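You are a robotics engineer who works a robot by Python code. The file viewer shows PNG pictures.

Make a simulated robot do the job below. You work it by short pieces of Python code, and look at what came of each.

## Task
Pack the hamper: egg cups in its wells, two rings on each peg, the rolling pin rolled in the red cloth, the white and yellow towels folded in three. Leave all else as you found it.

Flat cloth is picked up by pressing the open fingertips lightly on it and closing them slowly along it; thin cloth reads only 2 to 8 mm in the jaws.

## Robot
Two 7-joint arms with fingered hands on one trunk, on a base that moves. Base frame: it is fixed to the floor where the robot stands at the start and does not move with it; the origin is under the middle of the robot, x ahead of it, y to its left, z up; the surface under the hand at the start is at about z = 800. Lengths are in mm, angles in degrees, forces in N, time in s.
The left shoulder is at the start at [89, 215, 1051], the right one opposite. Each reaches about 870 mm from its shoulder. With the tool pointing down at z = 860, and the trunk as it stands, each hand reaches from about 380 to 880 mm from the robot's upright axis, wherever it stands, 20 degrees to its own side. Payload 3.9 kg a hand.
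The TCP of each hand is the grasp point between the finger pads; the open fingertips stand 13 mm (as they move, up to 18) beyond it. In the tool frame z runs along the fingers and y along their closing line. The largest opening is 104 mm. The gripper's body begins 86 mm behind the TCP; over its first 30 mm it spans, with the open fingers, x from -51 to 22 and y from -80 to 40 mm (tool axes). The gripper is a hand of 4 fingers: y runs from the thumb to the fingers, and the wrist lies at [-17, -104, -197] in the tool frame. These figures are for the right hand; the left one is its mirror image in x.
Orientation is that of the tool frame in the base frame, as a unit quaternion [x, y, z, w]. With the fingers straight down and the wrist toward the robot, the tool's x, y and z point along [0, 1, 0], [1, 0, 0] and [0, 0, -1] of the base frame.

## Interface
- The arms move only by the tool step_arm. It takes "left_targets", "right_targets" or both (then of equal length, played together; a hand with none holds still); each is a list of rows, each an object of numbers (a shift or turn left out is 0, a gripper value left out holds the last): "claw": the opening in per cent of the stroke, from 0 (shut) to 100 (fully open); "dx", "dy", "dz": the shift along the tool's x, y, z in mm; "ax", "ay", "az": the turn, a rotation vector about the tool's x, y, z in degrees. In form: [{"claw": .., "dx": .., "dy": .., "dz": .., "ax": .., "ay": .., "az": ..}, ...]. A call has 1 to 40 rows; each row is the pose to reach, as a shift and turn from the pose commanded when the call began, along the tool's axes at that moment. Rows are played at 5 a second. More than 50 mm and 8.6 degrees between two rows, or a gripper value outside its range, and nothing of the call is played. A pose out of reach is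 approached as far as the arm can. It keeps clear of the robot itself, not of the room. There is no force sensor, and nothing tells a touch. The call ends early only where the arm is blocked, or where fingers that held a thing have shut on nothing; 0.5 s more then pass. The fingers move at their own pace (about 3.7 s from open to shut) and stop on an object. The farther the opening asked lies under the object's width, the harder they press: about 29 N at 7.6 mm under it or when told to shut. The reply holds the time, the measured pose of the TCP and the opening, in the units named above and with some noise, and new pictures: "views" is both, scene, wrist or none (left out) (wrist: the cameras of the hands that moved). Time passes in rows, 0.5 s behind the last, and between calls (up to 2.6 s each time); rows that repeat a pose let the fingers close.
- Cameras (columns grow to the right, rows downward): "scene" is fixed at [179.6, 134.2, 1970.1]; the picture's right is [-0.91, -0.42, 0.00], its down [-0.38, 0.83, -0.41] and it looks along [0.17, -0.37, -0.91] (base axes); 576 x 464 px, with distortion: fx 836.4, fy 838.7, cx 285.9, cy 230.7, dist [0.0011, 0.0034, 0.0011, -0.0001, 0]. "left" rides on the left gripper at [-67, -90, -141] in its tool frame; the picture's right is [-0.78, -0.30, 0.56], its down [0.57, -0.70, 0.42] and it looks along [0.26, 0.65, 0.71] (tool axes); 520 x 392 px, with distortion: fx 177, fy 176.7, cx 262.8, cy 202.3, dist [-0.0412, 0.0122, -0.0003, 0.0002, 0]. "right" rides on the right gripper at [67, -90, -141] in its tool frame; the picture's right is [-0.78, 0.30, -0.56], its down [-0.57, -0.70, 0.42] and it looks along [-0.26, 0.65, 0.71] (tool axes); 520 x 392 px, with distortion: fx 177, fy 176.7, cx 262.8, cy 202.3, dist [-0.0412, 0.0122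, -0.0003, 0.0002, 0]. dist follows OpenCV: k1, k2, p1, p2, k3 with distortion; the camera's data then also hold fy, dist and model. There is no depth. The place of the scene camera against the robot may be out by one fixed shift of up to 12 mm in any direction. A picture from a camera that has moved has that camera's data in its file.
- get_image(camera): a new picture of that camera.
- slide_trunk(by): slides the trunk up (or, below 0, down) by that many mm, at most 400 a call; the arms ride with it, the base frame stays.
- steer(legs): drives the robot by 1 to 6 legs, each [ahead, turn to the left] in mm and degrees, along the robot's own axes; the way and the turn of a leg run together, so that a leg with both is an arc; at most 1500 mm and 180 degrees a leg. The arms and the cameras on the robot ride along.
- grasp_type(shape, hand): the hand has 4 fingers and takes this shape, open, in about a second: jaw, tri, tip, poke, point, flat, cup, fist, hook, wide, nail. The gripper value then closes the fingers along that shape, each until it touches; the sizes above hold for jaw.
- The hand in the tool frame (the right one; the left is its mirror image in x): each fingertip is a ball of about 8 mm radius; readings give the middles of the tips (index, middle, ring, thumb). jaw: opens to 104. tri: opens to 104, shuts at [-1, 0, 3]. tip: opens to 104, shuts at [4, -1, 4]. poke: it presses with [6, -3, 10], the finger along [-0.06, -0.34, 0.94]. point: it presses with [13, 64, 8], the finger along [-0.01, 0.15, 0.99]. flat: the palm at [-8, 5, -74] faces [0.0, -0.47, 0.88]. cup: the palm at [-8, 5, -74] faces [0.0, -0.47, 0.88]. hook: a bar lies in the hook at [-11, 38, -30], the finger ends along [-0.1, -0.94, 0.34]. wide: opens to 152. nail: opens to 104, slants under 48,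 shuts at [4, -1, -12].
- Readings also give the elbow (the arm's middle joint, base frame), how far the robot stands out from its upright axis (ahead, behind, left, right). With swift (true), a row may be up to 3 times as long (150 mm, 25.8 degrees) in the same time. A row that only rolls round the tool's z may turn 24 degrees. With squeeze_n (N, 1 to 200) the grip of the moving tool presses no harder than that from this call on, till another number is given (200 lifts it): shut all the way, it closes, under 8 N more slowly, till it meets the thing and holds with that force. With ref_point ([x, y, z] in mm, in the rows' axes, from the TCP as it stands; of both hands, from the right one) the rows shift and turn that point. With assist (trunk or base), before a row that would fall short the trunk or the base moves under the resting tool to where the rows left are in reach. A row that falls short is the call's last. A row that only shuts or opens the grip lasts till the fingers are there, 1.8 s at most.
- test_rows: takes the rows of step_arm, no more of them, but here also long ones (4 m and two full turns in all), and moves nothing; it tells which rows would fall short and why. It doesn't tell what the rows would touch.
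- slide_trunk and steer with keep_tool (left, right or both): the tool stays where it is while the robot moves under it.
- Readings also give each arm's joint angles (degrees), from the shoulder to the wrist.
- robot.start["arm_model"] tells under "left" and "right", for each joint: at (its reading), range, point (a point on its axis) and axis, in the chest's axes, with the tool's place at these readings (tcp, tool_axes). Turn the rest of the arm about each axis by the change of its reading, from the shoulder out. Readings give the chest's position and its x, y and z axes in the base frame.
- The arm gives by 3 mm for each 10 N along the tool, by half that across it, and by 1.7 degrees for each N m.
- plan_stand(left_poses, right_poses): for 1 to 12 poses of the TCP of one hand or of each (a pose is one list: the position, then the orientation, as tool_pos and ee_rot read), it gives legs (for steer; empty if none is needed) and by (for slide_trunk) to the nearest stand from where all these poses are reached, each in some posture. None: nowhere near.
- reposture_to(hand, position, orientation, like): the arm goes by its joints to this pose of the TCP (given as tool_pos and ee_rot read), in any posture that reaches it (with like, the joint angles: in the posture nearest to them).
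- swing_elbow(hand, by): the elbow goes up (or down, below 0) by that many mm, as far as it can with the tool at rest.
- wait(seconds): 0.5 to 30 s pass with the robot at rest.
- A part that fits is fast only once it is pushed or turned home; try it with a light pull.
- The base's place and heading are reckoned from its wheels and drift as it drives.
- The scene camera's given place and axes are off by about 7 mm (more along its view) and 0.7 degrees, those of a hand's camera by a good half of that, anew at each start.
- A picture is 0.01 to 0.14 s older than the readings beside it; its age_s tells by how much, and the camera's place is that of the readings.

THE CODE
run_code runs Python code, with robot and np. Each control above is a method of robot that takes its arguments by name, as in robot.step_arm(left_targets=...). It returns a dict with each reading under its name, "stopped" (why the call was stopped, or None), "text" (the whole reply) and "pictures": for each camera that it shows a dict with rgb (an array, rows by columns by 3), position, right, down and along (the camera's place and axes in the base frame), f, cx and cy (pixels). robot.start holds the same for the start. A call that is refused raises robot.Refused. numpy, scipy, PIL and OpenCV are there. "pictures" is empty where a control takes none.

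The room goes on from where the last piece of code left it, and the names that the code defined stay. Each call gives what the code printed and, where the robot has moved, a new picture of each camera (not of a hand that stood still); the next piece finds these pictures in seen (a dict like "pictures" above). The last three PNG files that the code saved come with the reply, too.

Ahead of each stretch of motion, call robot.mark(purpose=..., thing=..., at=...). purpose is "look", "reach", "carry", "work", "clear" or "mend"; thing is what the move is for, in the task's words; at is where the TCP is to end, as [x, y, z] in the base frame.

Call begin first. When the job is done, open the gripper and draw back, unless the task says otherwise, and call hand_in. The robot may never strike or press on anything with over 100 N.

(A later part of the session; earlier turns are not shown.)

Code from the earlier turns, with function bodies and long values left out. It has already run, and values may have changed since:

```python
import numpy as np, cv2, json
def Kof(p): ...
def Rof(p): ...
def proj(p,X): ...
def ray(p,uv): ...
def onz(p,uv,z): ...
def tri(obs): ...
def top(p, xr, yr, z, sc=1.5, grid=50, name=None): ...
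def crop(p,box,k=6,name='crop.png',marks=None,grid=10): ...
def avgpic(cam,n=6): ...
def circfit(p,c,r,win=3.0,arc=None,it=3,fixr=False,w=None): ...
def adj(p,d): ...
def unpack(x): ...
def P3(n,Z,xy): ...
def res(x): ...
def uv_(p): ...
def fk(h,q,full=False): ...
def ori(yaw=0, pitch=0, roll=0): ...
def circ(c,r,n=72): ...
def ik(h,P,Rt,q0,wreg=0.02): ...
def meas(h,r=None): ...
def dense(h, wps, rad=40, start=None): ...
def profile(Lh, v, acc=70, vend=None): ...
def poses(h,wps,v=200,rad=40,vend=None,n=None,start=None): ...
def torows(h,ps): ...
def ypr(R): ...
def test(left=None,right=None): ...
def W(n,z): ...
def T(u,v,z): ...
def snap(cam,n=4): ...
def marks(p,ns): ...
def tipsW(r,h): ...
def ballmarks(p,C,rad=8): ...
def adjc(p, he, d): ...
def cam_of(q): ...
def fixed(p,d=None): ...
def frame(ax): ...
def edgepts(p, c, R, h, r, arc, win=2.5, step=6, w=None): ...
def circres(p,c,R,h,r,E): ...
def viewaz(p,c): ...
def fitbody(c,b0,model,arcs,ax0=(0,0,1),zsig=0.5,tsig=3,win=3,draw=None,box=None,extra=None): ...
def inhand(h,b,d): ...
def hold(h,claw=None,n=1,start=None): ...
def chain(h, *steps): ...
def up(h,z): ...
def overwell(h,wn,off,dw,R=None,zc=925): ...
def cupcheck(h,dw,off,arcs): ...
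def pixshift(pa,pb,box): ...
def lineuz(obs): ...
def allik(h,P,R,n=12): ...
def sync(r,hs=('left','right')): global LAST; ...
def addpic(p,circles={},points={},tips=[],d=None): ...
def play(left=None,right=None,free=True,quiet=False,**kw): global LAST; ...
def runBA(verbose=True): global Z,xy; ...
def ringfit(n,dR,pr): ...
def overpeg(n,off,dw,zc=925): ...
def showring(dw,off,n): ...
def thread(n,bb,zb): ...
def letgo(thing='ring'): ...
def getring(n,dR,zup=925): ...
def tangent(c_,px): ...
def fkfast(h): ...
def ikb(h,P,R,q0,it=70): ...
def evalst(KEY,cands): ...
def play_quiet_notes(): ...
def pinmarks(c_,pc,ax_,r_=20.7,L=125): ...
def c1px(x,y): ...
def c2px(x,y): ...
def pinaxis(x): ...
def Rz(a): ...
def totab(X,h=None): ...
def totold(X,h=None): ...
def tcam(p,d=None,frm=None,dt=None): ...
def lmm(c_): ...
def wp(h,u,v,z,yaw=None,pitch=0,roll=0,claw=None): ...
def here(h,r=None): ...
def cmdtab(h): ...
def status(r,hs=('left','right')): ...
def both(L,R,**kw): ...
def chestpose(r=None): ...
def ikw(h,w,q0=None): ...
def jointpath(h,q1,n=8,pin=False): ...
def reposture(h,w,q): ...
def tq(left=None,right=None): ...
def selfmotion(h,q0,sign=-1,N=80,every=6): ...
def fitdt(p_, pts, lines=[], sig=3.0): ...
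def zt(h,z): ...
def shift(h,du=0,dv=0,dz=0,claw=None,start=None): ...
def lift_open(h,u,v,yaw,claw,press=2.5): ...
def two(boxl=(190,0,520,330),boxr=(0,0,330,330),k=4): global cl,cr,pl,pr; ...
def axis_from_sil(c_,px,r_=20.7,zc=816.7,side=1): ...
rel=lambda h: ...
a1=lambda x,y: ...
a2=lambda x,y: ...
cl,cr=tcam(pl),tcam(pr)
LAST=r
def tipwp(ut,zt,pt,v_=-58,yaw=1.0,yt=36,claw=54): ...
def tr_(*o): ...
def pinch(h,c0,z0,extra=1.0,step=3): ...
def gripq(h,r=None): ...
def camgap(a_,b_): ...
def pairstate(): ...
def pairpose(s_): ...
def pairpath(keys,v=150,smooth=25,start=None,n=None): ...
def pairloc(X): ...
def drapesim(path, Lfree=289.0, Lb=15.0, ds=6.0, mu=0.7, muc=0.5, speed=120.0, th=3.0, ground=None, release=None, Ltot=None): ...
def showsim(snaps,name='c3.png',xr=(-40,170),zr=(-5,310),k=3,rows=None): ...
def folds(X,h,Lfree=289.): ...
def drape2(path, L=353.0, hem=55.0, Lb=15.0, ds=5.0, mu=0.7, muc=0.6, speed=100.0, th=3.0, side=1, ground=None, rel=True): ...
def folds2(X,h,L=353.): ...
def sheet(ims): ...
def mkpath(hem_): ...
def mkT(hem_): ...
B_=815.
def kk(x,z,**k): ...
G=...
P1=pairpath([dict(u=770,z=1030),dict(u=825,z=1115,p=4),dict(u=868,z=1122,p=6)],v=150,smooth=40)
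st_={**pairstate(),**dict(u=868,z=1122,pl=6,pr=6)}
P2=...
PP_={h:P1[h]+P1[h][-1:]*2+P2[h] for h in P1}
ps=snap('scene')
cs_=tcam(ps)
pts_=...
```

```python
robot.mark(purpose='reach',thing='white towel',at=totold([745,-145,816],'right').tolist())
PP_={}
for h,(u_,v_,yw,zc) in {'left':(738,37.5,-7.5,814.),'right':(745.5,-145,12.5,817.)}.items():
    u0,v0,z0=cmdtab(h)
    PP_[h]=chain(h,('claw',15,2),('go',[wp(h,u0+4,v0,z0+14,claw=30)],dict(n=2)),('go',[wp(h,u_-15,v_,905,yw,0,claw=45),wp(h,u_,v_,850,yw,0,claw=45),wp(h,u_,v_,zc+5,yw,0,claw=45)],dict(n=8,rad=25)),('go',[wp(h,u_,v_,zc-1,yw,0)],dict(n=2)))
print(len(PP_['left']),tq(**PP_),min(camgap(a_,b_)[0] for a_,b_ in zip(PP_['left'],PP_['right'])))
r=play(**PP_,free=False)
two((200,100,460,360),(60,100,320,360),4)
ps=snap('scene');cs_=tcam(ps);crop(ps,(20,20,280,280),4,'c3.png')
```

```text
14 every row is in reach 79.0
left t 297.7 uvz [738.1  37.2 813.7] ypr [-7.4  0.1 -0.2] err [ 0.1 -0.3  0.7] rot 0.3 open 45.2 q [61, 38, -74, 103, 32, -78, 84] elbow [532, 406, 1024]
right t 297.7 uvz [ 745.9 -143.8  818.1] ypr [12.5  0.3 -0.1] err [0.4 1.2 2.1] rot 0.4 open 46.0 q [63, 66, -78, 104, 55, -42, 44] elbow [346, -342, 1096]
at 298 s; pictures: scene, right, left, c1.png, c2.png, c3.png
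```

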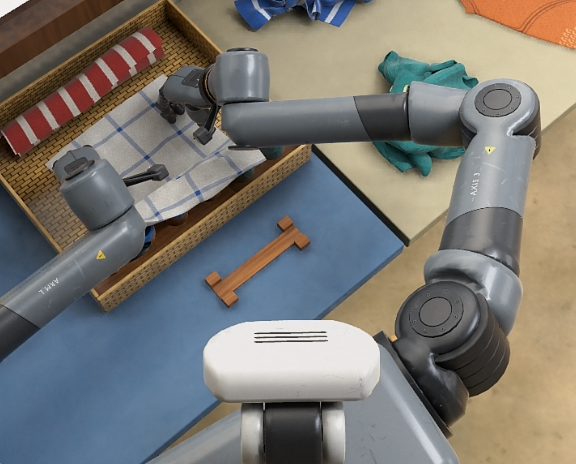

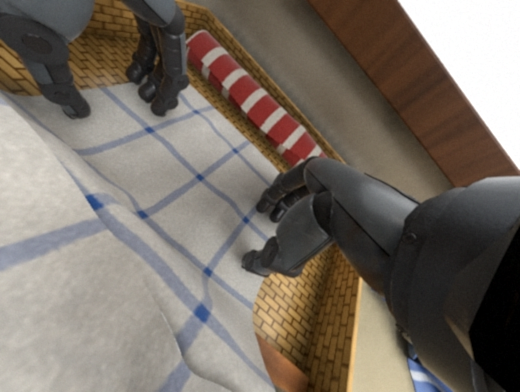

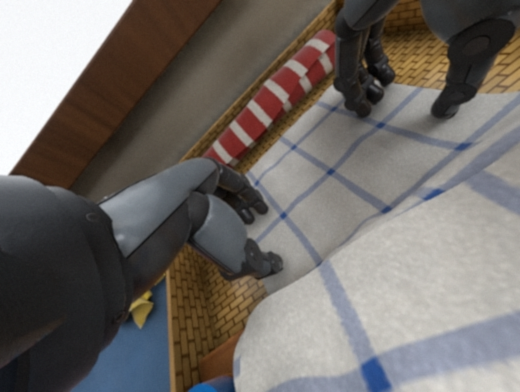

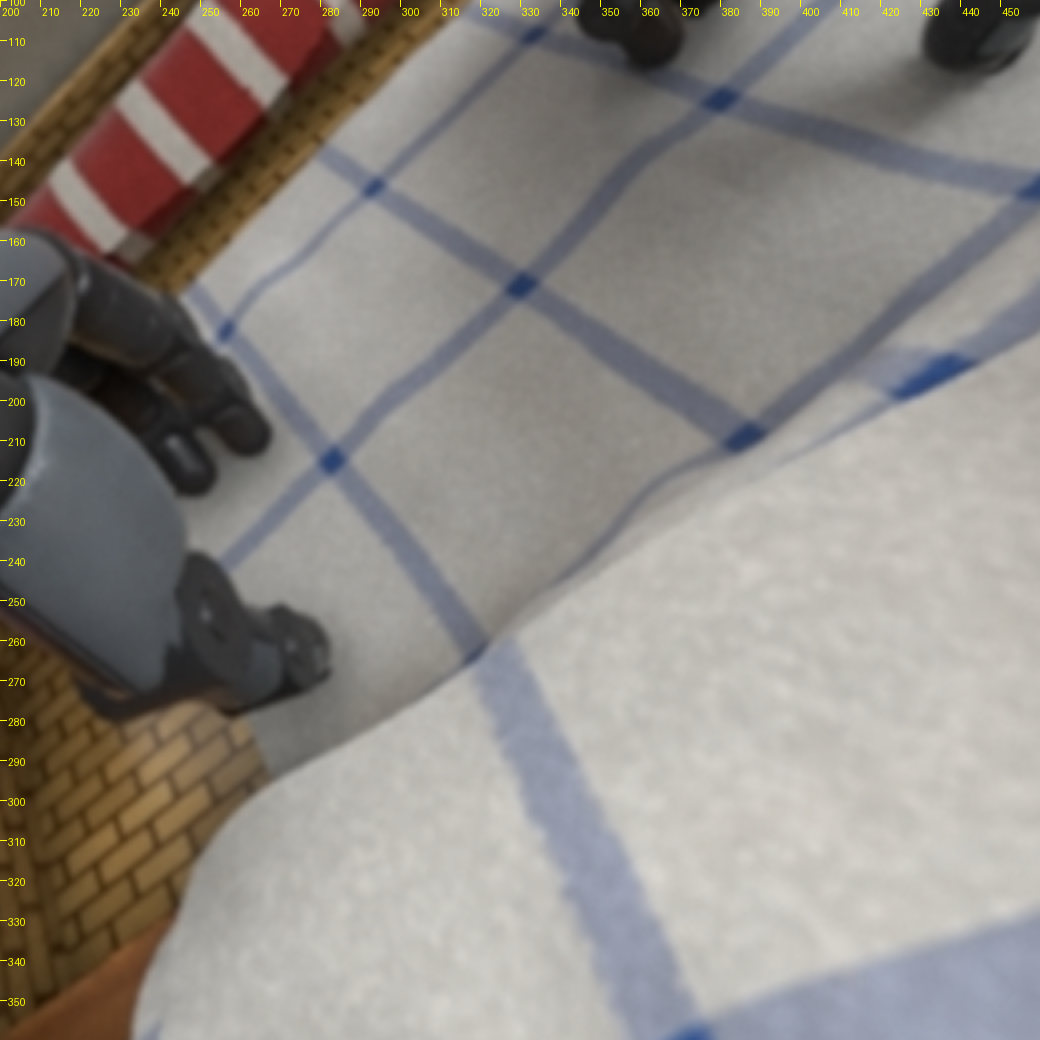

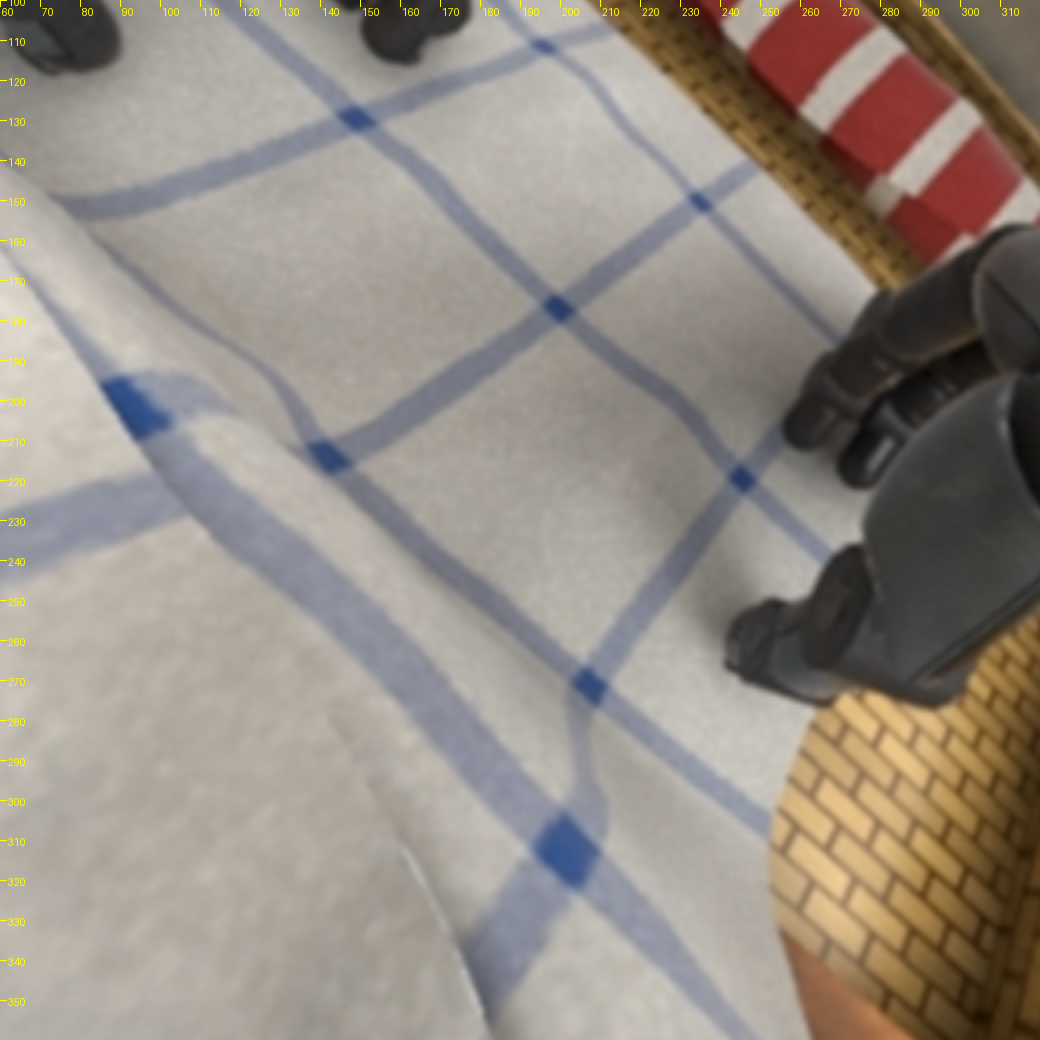

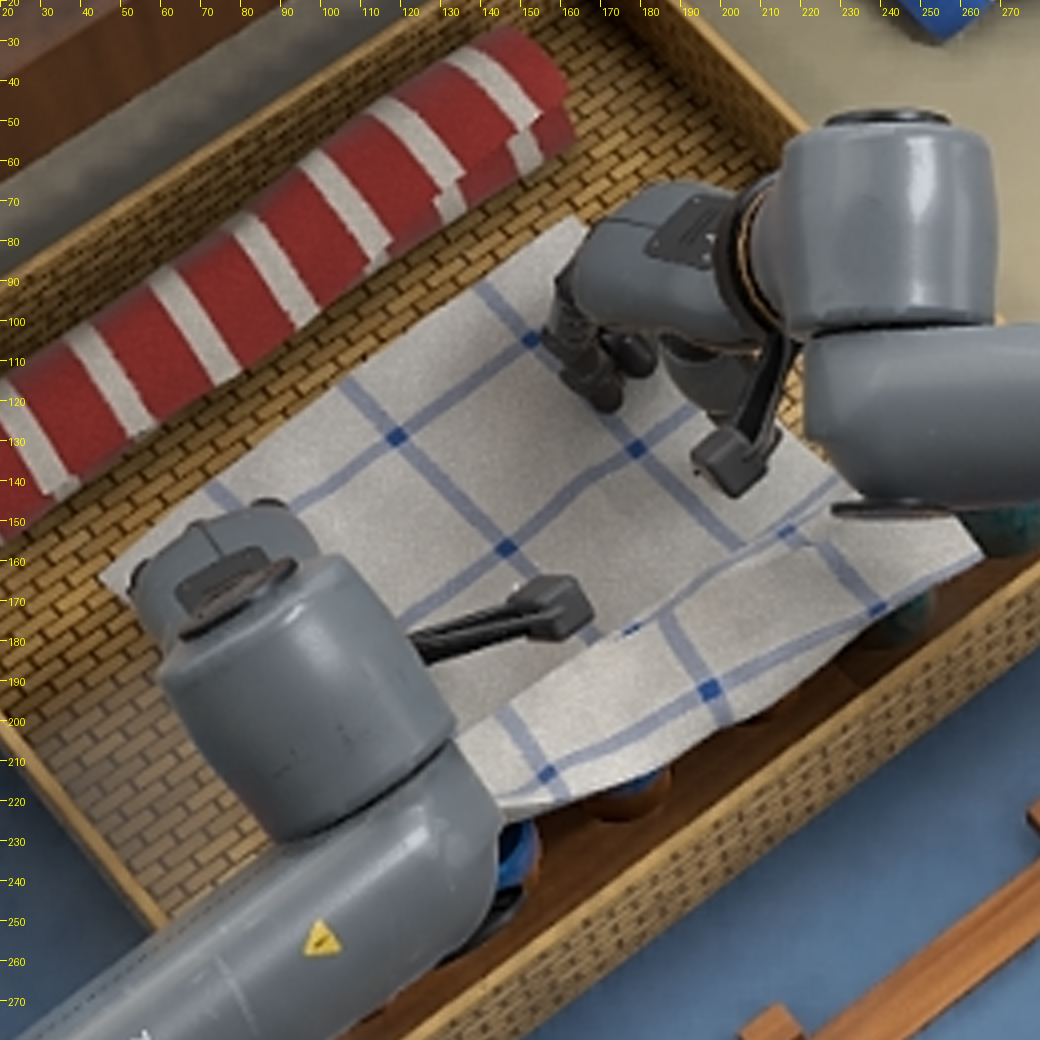

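```python
robot.mark(purpose='work',thing='white towel',at=totold([745,-145,815],'right').tolist())
PL=[shift('left',dz=-2.0)]+pinch('left',45,811.0);PR=[shift('right',dz=-0.7)]+pinch('right',45,815.3)
r=play(left=PL,right=PR,free=False);gripq('left');gripq('right')
two((200,100,460,360),(60,100,320,360),4)
```

```text
NOTE ['stopped in row 8 (left hand): the held thing left the tool; the commanded pose is now the measured one']
left t 301.6 uvz [738.1  36.7 813.6] ypr [-7.4  0.1 -0.1] err [ 0.1 -0.8  3.6] rot 0.1 open 26.1 q [61, 38, -74, 103, 32, -78, 84] elbow [533, 405, 1024]
right t 301.6 uvz [ 746.  -144.1  818.3] ypr [12.4  0.2  0. ] err [0.5 0.9 4. ] rot 0.2 open 25.0 q [63, 66, -78, 104, 56, -42, 44] elbow [347, -341, 1097]
STOPPED stopped in row 8 (left hand): the held thing left the tool; the commanded pose is now the measured one
Traceback (most recent call last):
  File "code152", line 3, in <module>
    r=play(left=PL,right=PR,free=False);gripq('left');gripq('right')
RuntimeError: stopped: stopped in row 8 (left hand): the held thing left the tool; the commanded pose is now the measured one
at 302 s; pictures: scene, right, left
```

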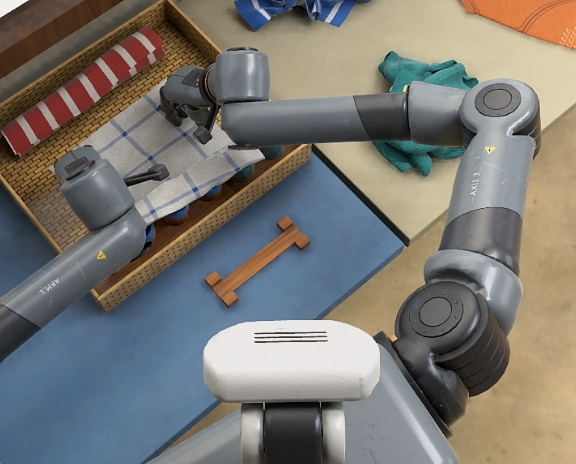

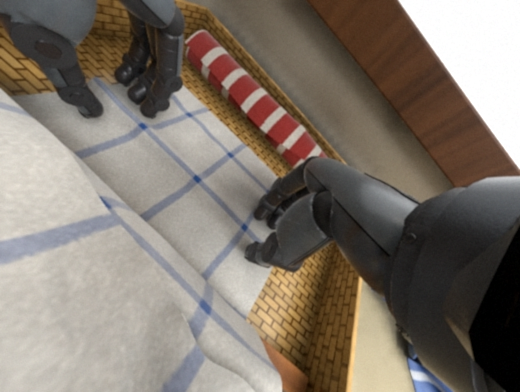

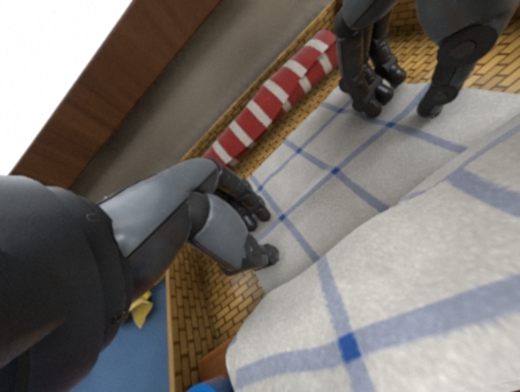

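```python
sync(LAST)
PL=[shift('left',dz=-2.8,claw=24)]+pinch('left',24,810.5,extra=0.5);PR=[shift('right',dz=-2.8,claw=24)]+pinch('right',24,815.2,extra=0.5)
r=play(left=PL,right=PR,free=False);gripq('left');gripq('right')
two((200,100,460,360),(60,100,320,360),4)
```

```text
left t 301.6 uvz [738.1  36.7 813.6] ypr [-7.4  0.1 -0.1] err [0. 0. 0.] rot 0.0 open 26.1 q [61, 38, -74, 103, 32, -78, 84] elbow [533, 405, 1024]
right t 301.6 uvz [ 746.  -144.1  818.3] ypr [12.4  0.2  0. ] err [0. 0. 0.] rot 0.0 open 25.0 q [63, 66, -78, 104, 56, -42, 44] elbow [347, -341, 1097]
STOPPED stopped in row 8 (left hand): the held thing left the tool; the commanded pose is now the measured one
left t 304.6 uvz [738.5  35.8 812.8] ypr [-7.4  0.4 -0.4] err [ 0.3 -1.   2.8] rot 0.5 open 1.2 q [61, 38, -74, 103, 31, -77, 85] elbow [533, 405, 1023]
right t 304.6 uvz [ 745.7 -142.8  817.2] ypr [12.5  0.4  0.1] err [-0.4  1.3  2.5] rot 0.3 open 3.5 q [63, 66, -78, 103, 55, -42, 44] elbow [347, -341, 1095]
left tips [[-7.5, 8.6, 3.2], [10.9, 6.6, 3.4], [30.4, 3.3, 1.5], [-1.0, -3.6, 1.2]] thumb gaps [14.  15.8]
right tips [[7.7, 8.6, 3.2], [-10.8, 8.6, 3.0], [-30.3, 4.5, 1.2], [0.1, -2.2, 0.7]] thumb gaps [13.4 15.5]
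at 305 s; pictures: scene, right, left, c1.png, c2.png
```

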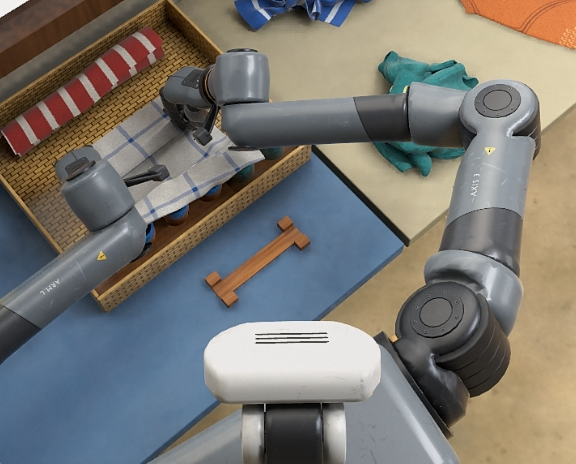

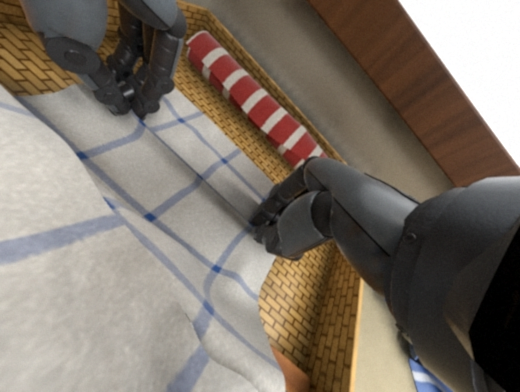

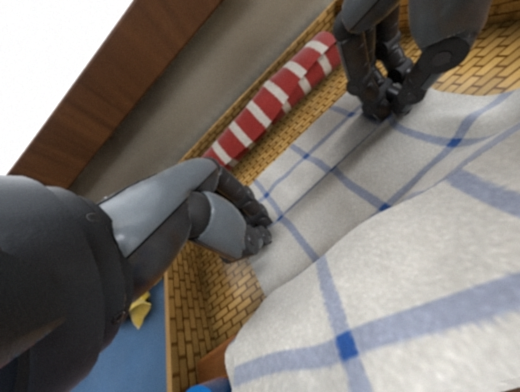

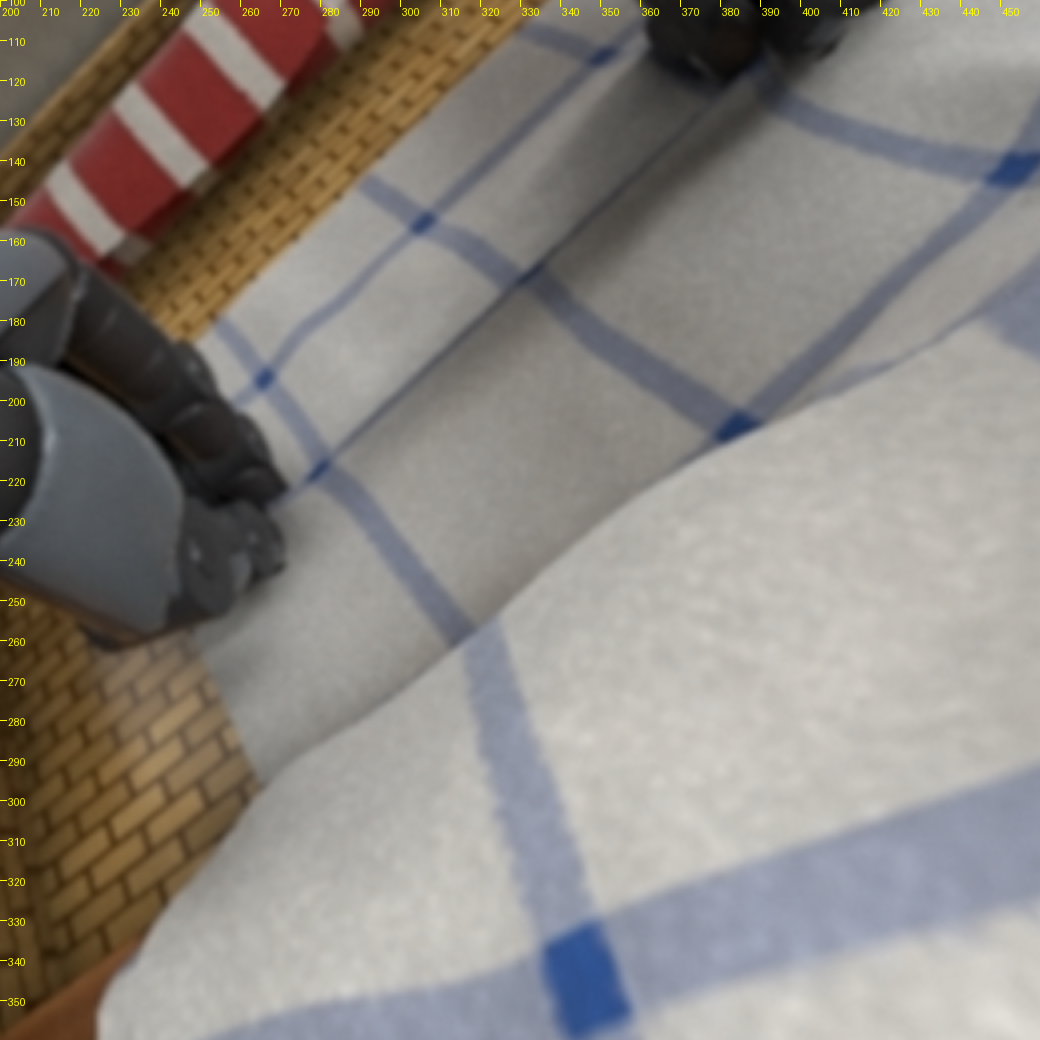

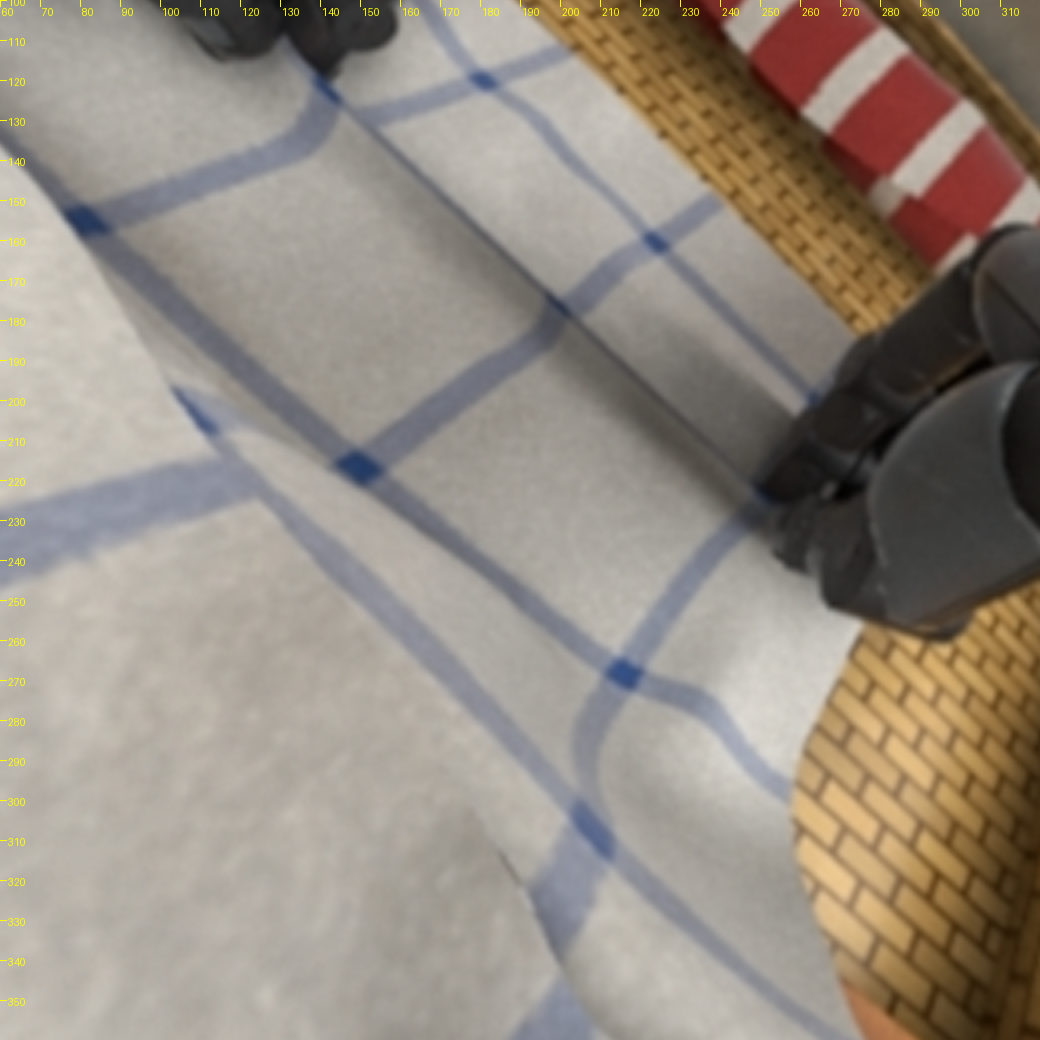

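```python
robot.mark(purpose='work',thing='white towel',at=totold([750,-143,860],'right').tolist())
print({k:round(float(v_),1) for k,v_ in pairstate().items()})
PP_=pairpath([dict(u=744,z=830,d=180),dict(u=752,z=865,d=179)],v=70,smooth=10)
r=play(**PP_,free=False);gripq('left');gripq('right')
two((200,100,460,360),(60,100,320,360),4)
```

```text
{'u': 742.1, 'v': -53.7, 'z': 812.3, 'psi': 2.5, 'd': 181.0, 'dz': -4.7, 'tl': -9.9, 'tr': 9.9, 'pl': 0.1, 'pr': 0.2, 'cl': 0.0, 'cr': 0.0}
left t 306.3 uvz [748.4  35.7 861.9] ypr [-7.3 -0.  -0.3] err [ 0.3 -0.  -0.7] rot 0.3 open 0.0 q [64, 39, -69, 104, 37, -81, 81] elbow [539, 403, 1042]
right t 306.3 uvz [ 756.  -142.7  866.7] ypr [12.4  0.2  0. ] err [ 0.1  0.4 -0.6] rot 0.0 open 2.0 q [67, 67, -75, 104, 62, -47, 41] elbow [351, -341, 1116]
left tips [[-6.6, 7.8, 3.8], [10.7, 5.6, 2.1], [30.9, 1.8, 0.6], [-1.0, -3.3, 0.5]] thumb gaps [12.9 14.8]
right tips [[5.7, 7.9, 3.1], [-10.5, 7.7, 3.6], [-30.3, 2.7, 1.4], [0.1, -2.2, 0.7]] thumb gaps [11.8 14.8]
at 307 s; pictures: scene, right, left, c1.png, c2.png
```

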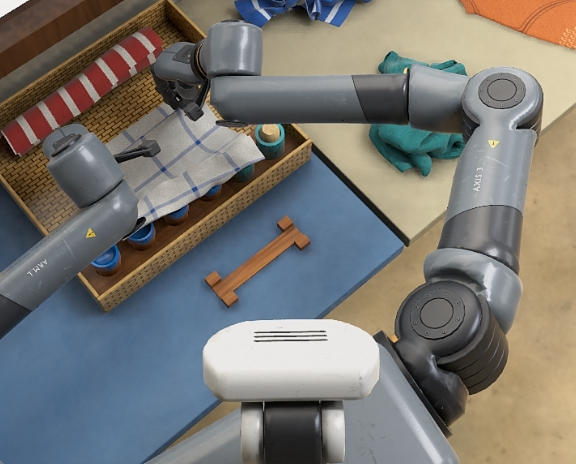

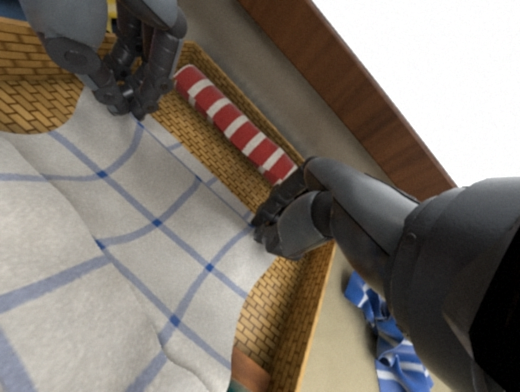

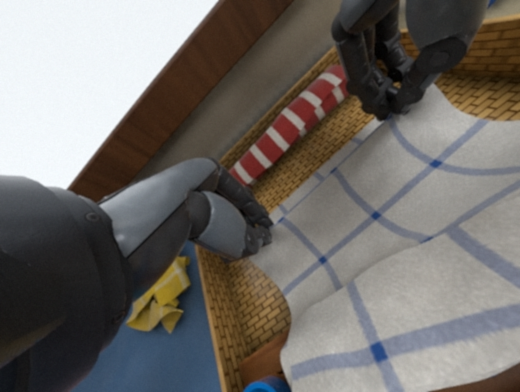

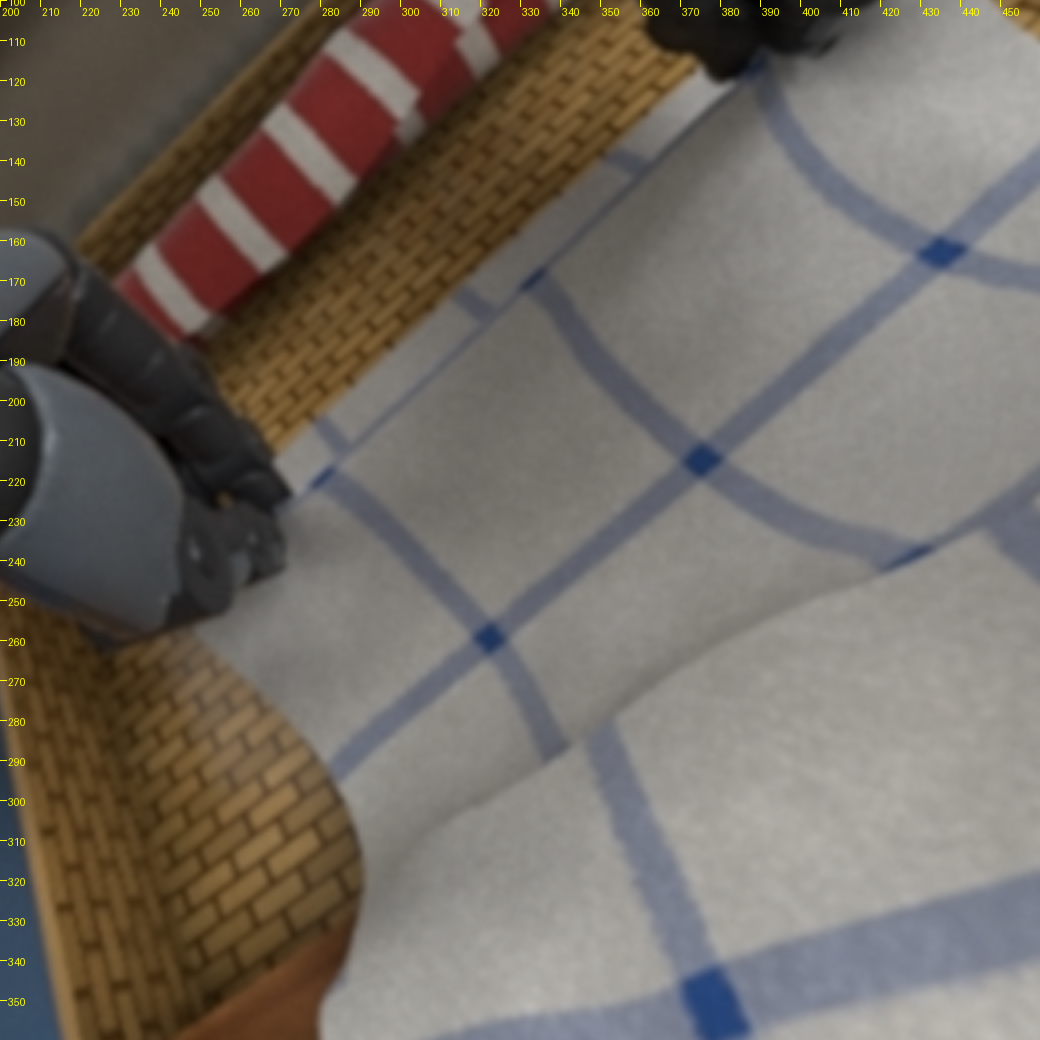

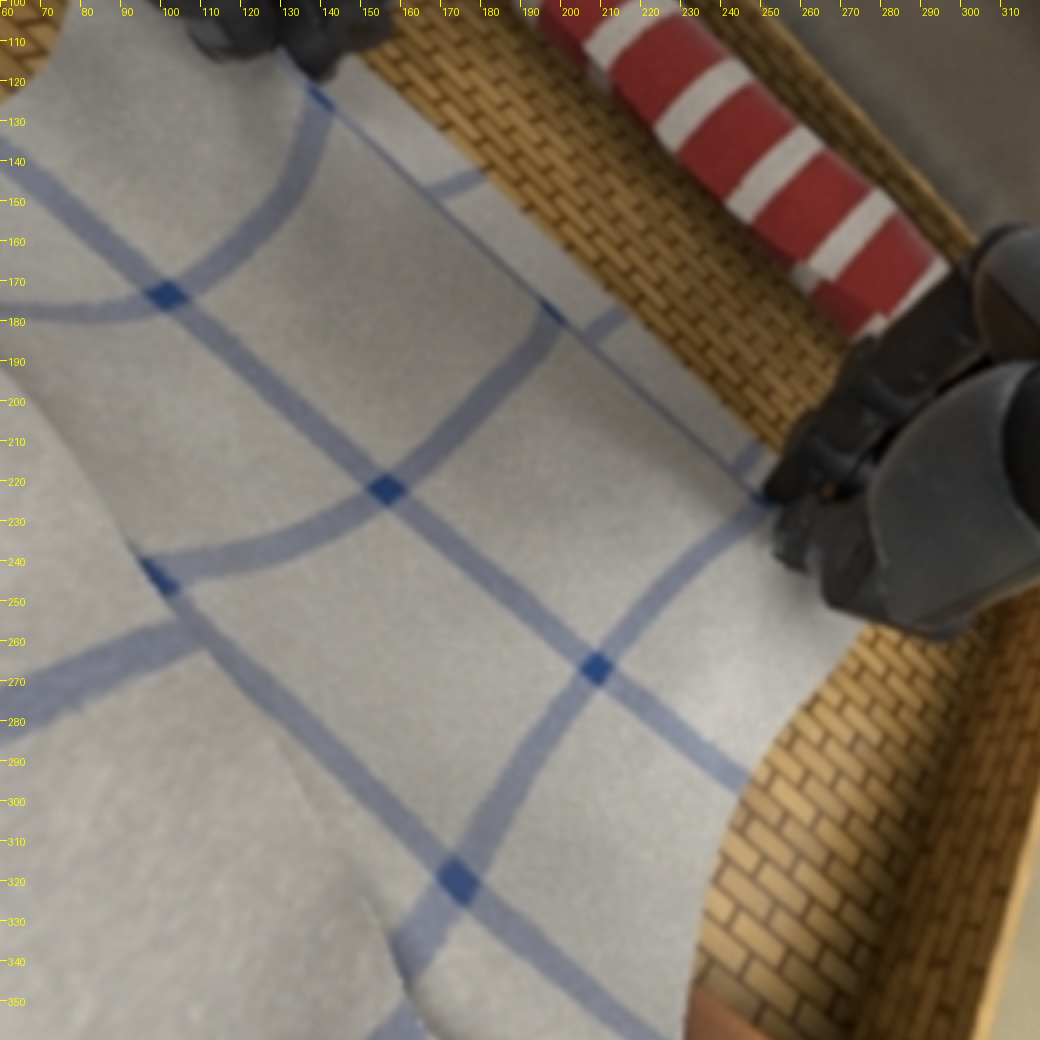

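```python
pathL=[(-22,252,0),(-10,238,0),(40,215,0),(90,206,0),(114,137,0),(112,118,0),(104,102,0),(85,84,0),(22,42,0),(2,20,0)]
ims=[]
for Lb_ in (10,13):
    sn,h_=drape2(pathL,L=355,hem=106,Lb=Lb_,side=-1,muc=0.8)
    X=sn[-1];s_=355-h_*np.arange(len(X));i=np.argmax(X[:,0]);m=s_>200;j=np.nonzero(m)[0][np.argmin(X[m,0])]
    print(Lb_,'edge',X[-1,0].round(),'f1',s_[i].round(),X[i,0].round(),'f2',s_[j].round(),X[j,0].round(),'flap edge',X[0,0].round(),'H',X[:,1].max().round(),'bulge',[round(Y[:,0].max()) for Y in sn]);ims.append(showsim(sn[3:],None,xr=(-20,145),zr=(-5,150),k=4))
sheet(ims)
```

```text
10 edge 3.0 f1 120.0 119.0 f2 255.0 -9.0 flap edge 91.0 H 11.0 bulge [-8, 42, 92, 116, 131, 140, 140, 124, 120, 119]
13 edge 5.0 f1 120.0 119.0 f2 255.0 -8.0 flap edge 90.0 H 15.0 bulge [-8, 42, 92, 118, 133, 141, 142, 123, 119, 119]
at 307 s; pictures: c3.png
```

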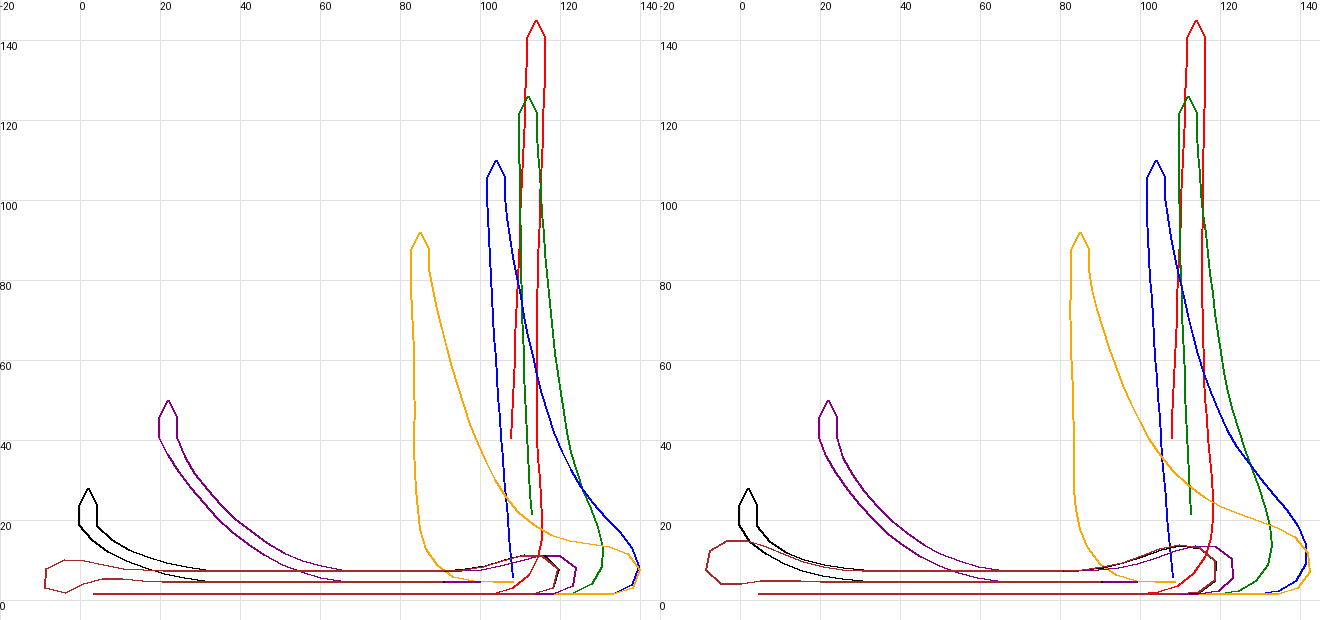

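```python
B_=815.;Z0_=812.
PP_=pairpath([dict(u=762,z=960,psi=1),dict(u=800,z=1050,p=3,psi=0,v=-56),dict(u=838,z=1072,p=5)],v=130,smooth=40)
print(len(PP_['left']),tq(**PP_))
robot.mark(purpose='work',thing='white towel',at=PP_['right'][-1][0].tolist())
r=play(**PP_,free=False);gripq('left');gripq('right')
ps=snap('scene');cs_=tcam(ps);crop(ps,(20,0,280,260),4,'c3.png')
two((230,100,490,360),(30,100,290,360),4)
```

```text
12 every row is in reach
left t 309.6 uvz [ 838.4   34.1 1068.6] ypr [-9.8  4.9 -0.1] err [ 0.4  0.6 -1. ] rot 0.2 open 0.0 q [84, 38, -58, 86, 52, -84, 62] elbow [559, 364, 1141]
right t 309.6 uvz [ 837.7 -144.8 1073.2] ypr [10.2  4.8 -0.1] err [-0.3  0.7 -1.2] rot 0.4 open 2.0 q [87, 58, -66, 83, 80, -62, 27] elbow [401, -294, 1182]
left tips [[-6.6, 7.8, 3.8], [10.7, 5.6, 2.1], [30.9, 1.8, 0.6], [0.0, -2.9, 1.4]] thumb gaps [12.8 13.7]
right tips [[5.7, 7.9, 3.1], [-11.2, 8.6, 3.6], [-30.3, 2.7, 1.4], [0.1, -2.2, 0.7]] thumb gaps [11.8 15.9]
at 311 s; pictures: scene, right, left, c3.png, c1.png, c2.png
```

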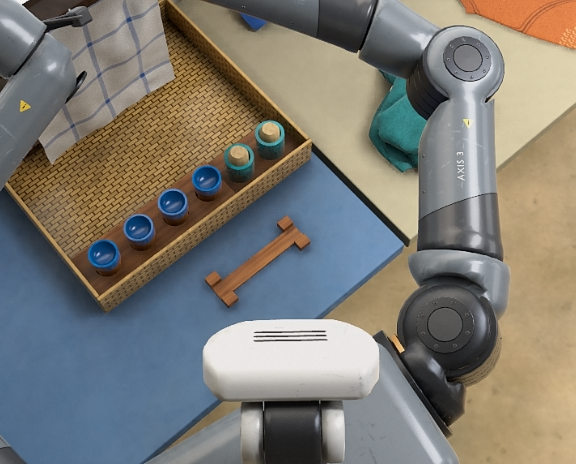

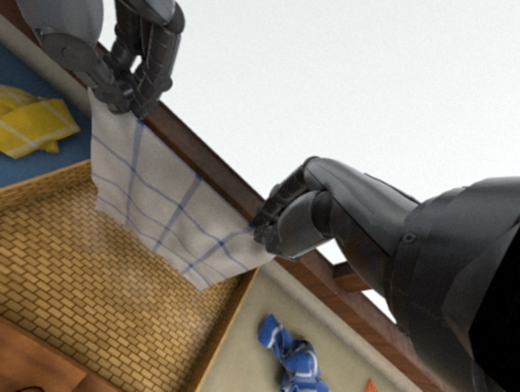

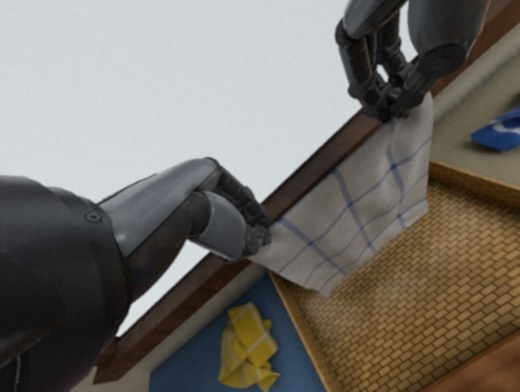

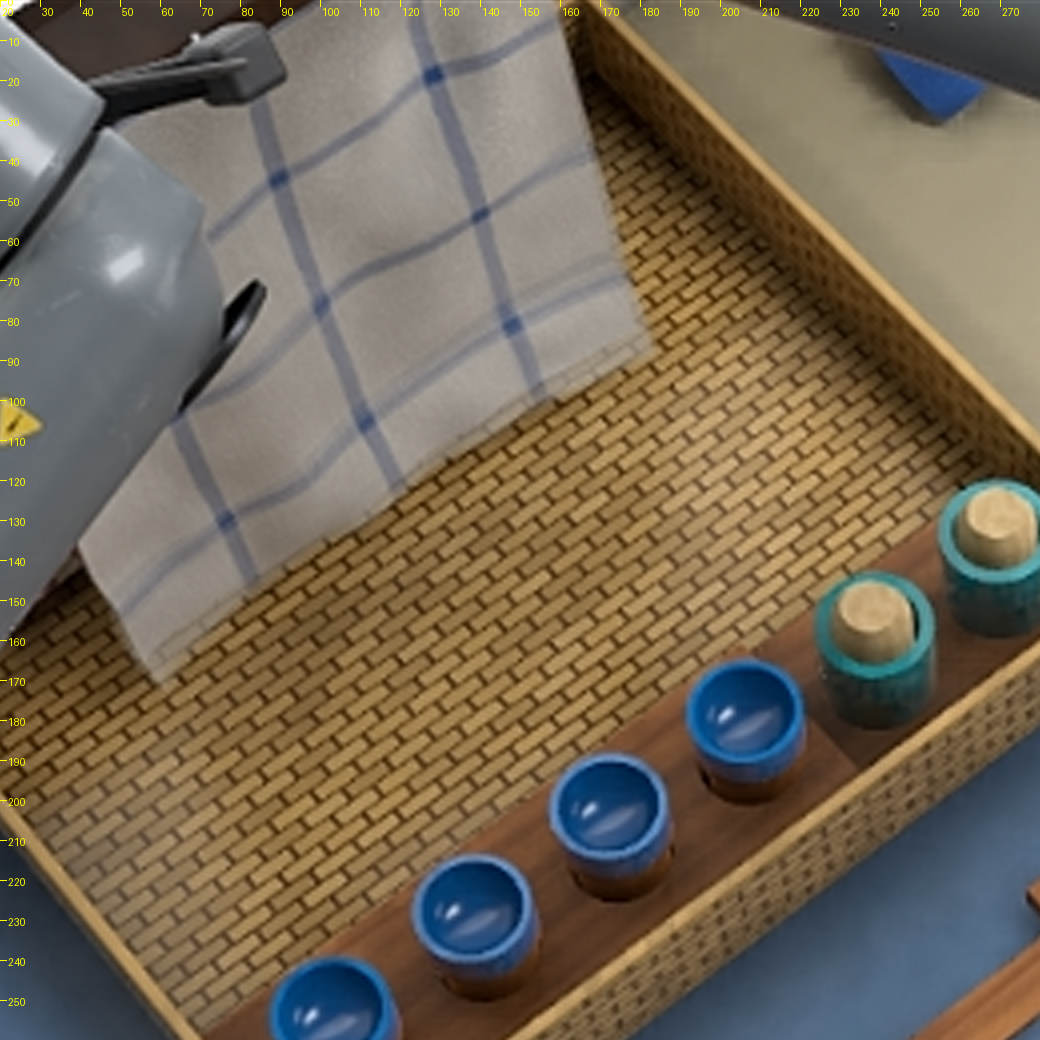

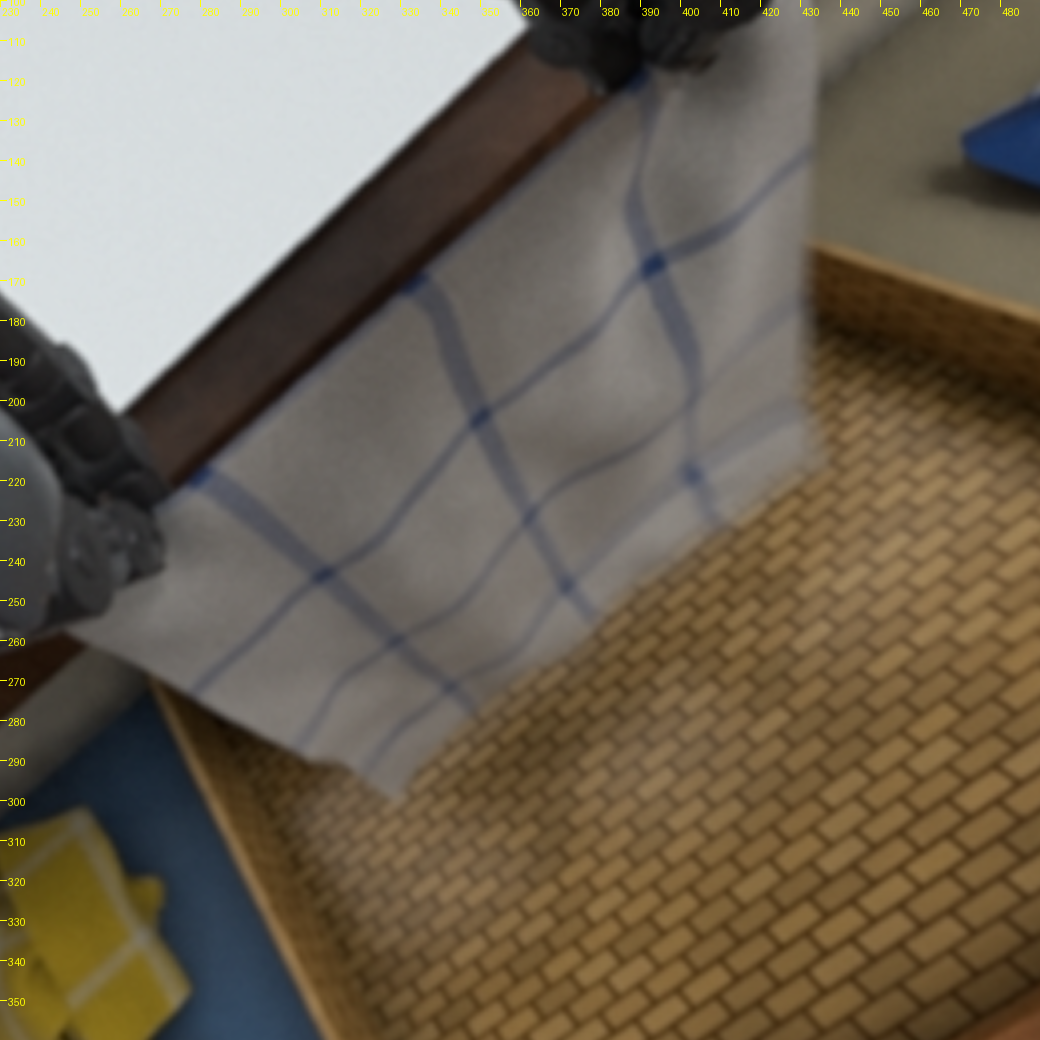

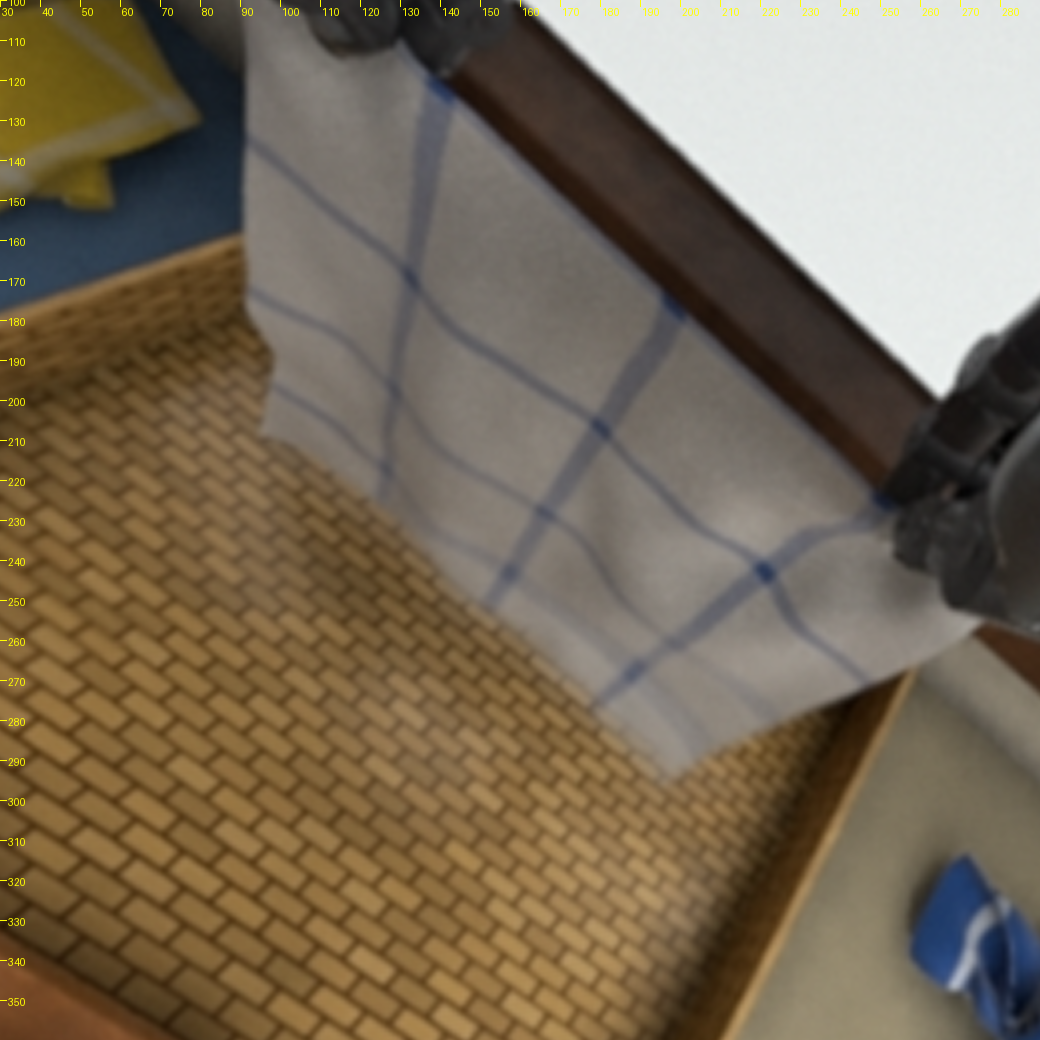

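```python
PP_=pairpath([kk(-24,249),kk(-10,238),kk(40,215,p=2),kk(89,206,p=0),kk(111,140),kk(108,120),kk(101,103),kk(82,85),kk(34,49)],v=90,smooth=8)
print(len(PP_['left']),tq(**PP_))
robot.mark(purpose='work',thing='white towel',at=PP_['right'][-1][0].tolist())
r=play(**PP_,free=False);gripq('left');gripq('right')
ps=snap('scene');cs_=tcam(ps);crop(ps,(20,20,280,280),4,'c3.png')
two((230,80,510,360),(10,80,290,360),4)
```

```text
21 every row is in reach
left t 316.8 uvz [781.   33.8 858.3] ypr [-9.8 -0.  -0.3] err [-0.   0.3 -0.3] rot 0.3 open 0.0 q [66, 38, -70, 97, 38, -75, 76] elbow [543, 395, 1050]
right t 316.8 uvz [ 780.3 -144.7  862.4] ypr [10.2  0.2  0. ] err [-0.7  0.8 -1. ] rot 0.3 open 2.0 q [68, 62, -76, 98, 62, -47, 41] elbow [369, -328, 1112]
left tips [[-6.6, 7.8, 3.8], [10.7, 5.6, 2.1], [30.9, 1.8, 0.6], [0.0, -2.9, 1.4]] thumb gaps [12.8 13.7]
right tips [[5.7, 7.9, 3.1], [-11.2, 8.6, 3.6], [-30.3, 2.7, 1.4], [0.1, -2.2, 0.7]] thumb gaps [11.8 15.9]
at 317 s; pictures: scene, right, left, c3.png, c1.png, c2.png
```

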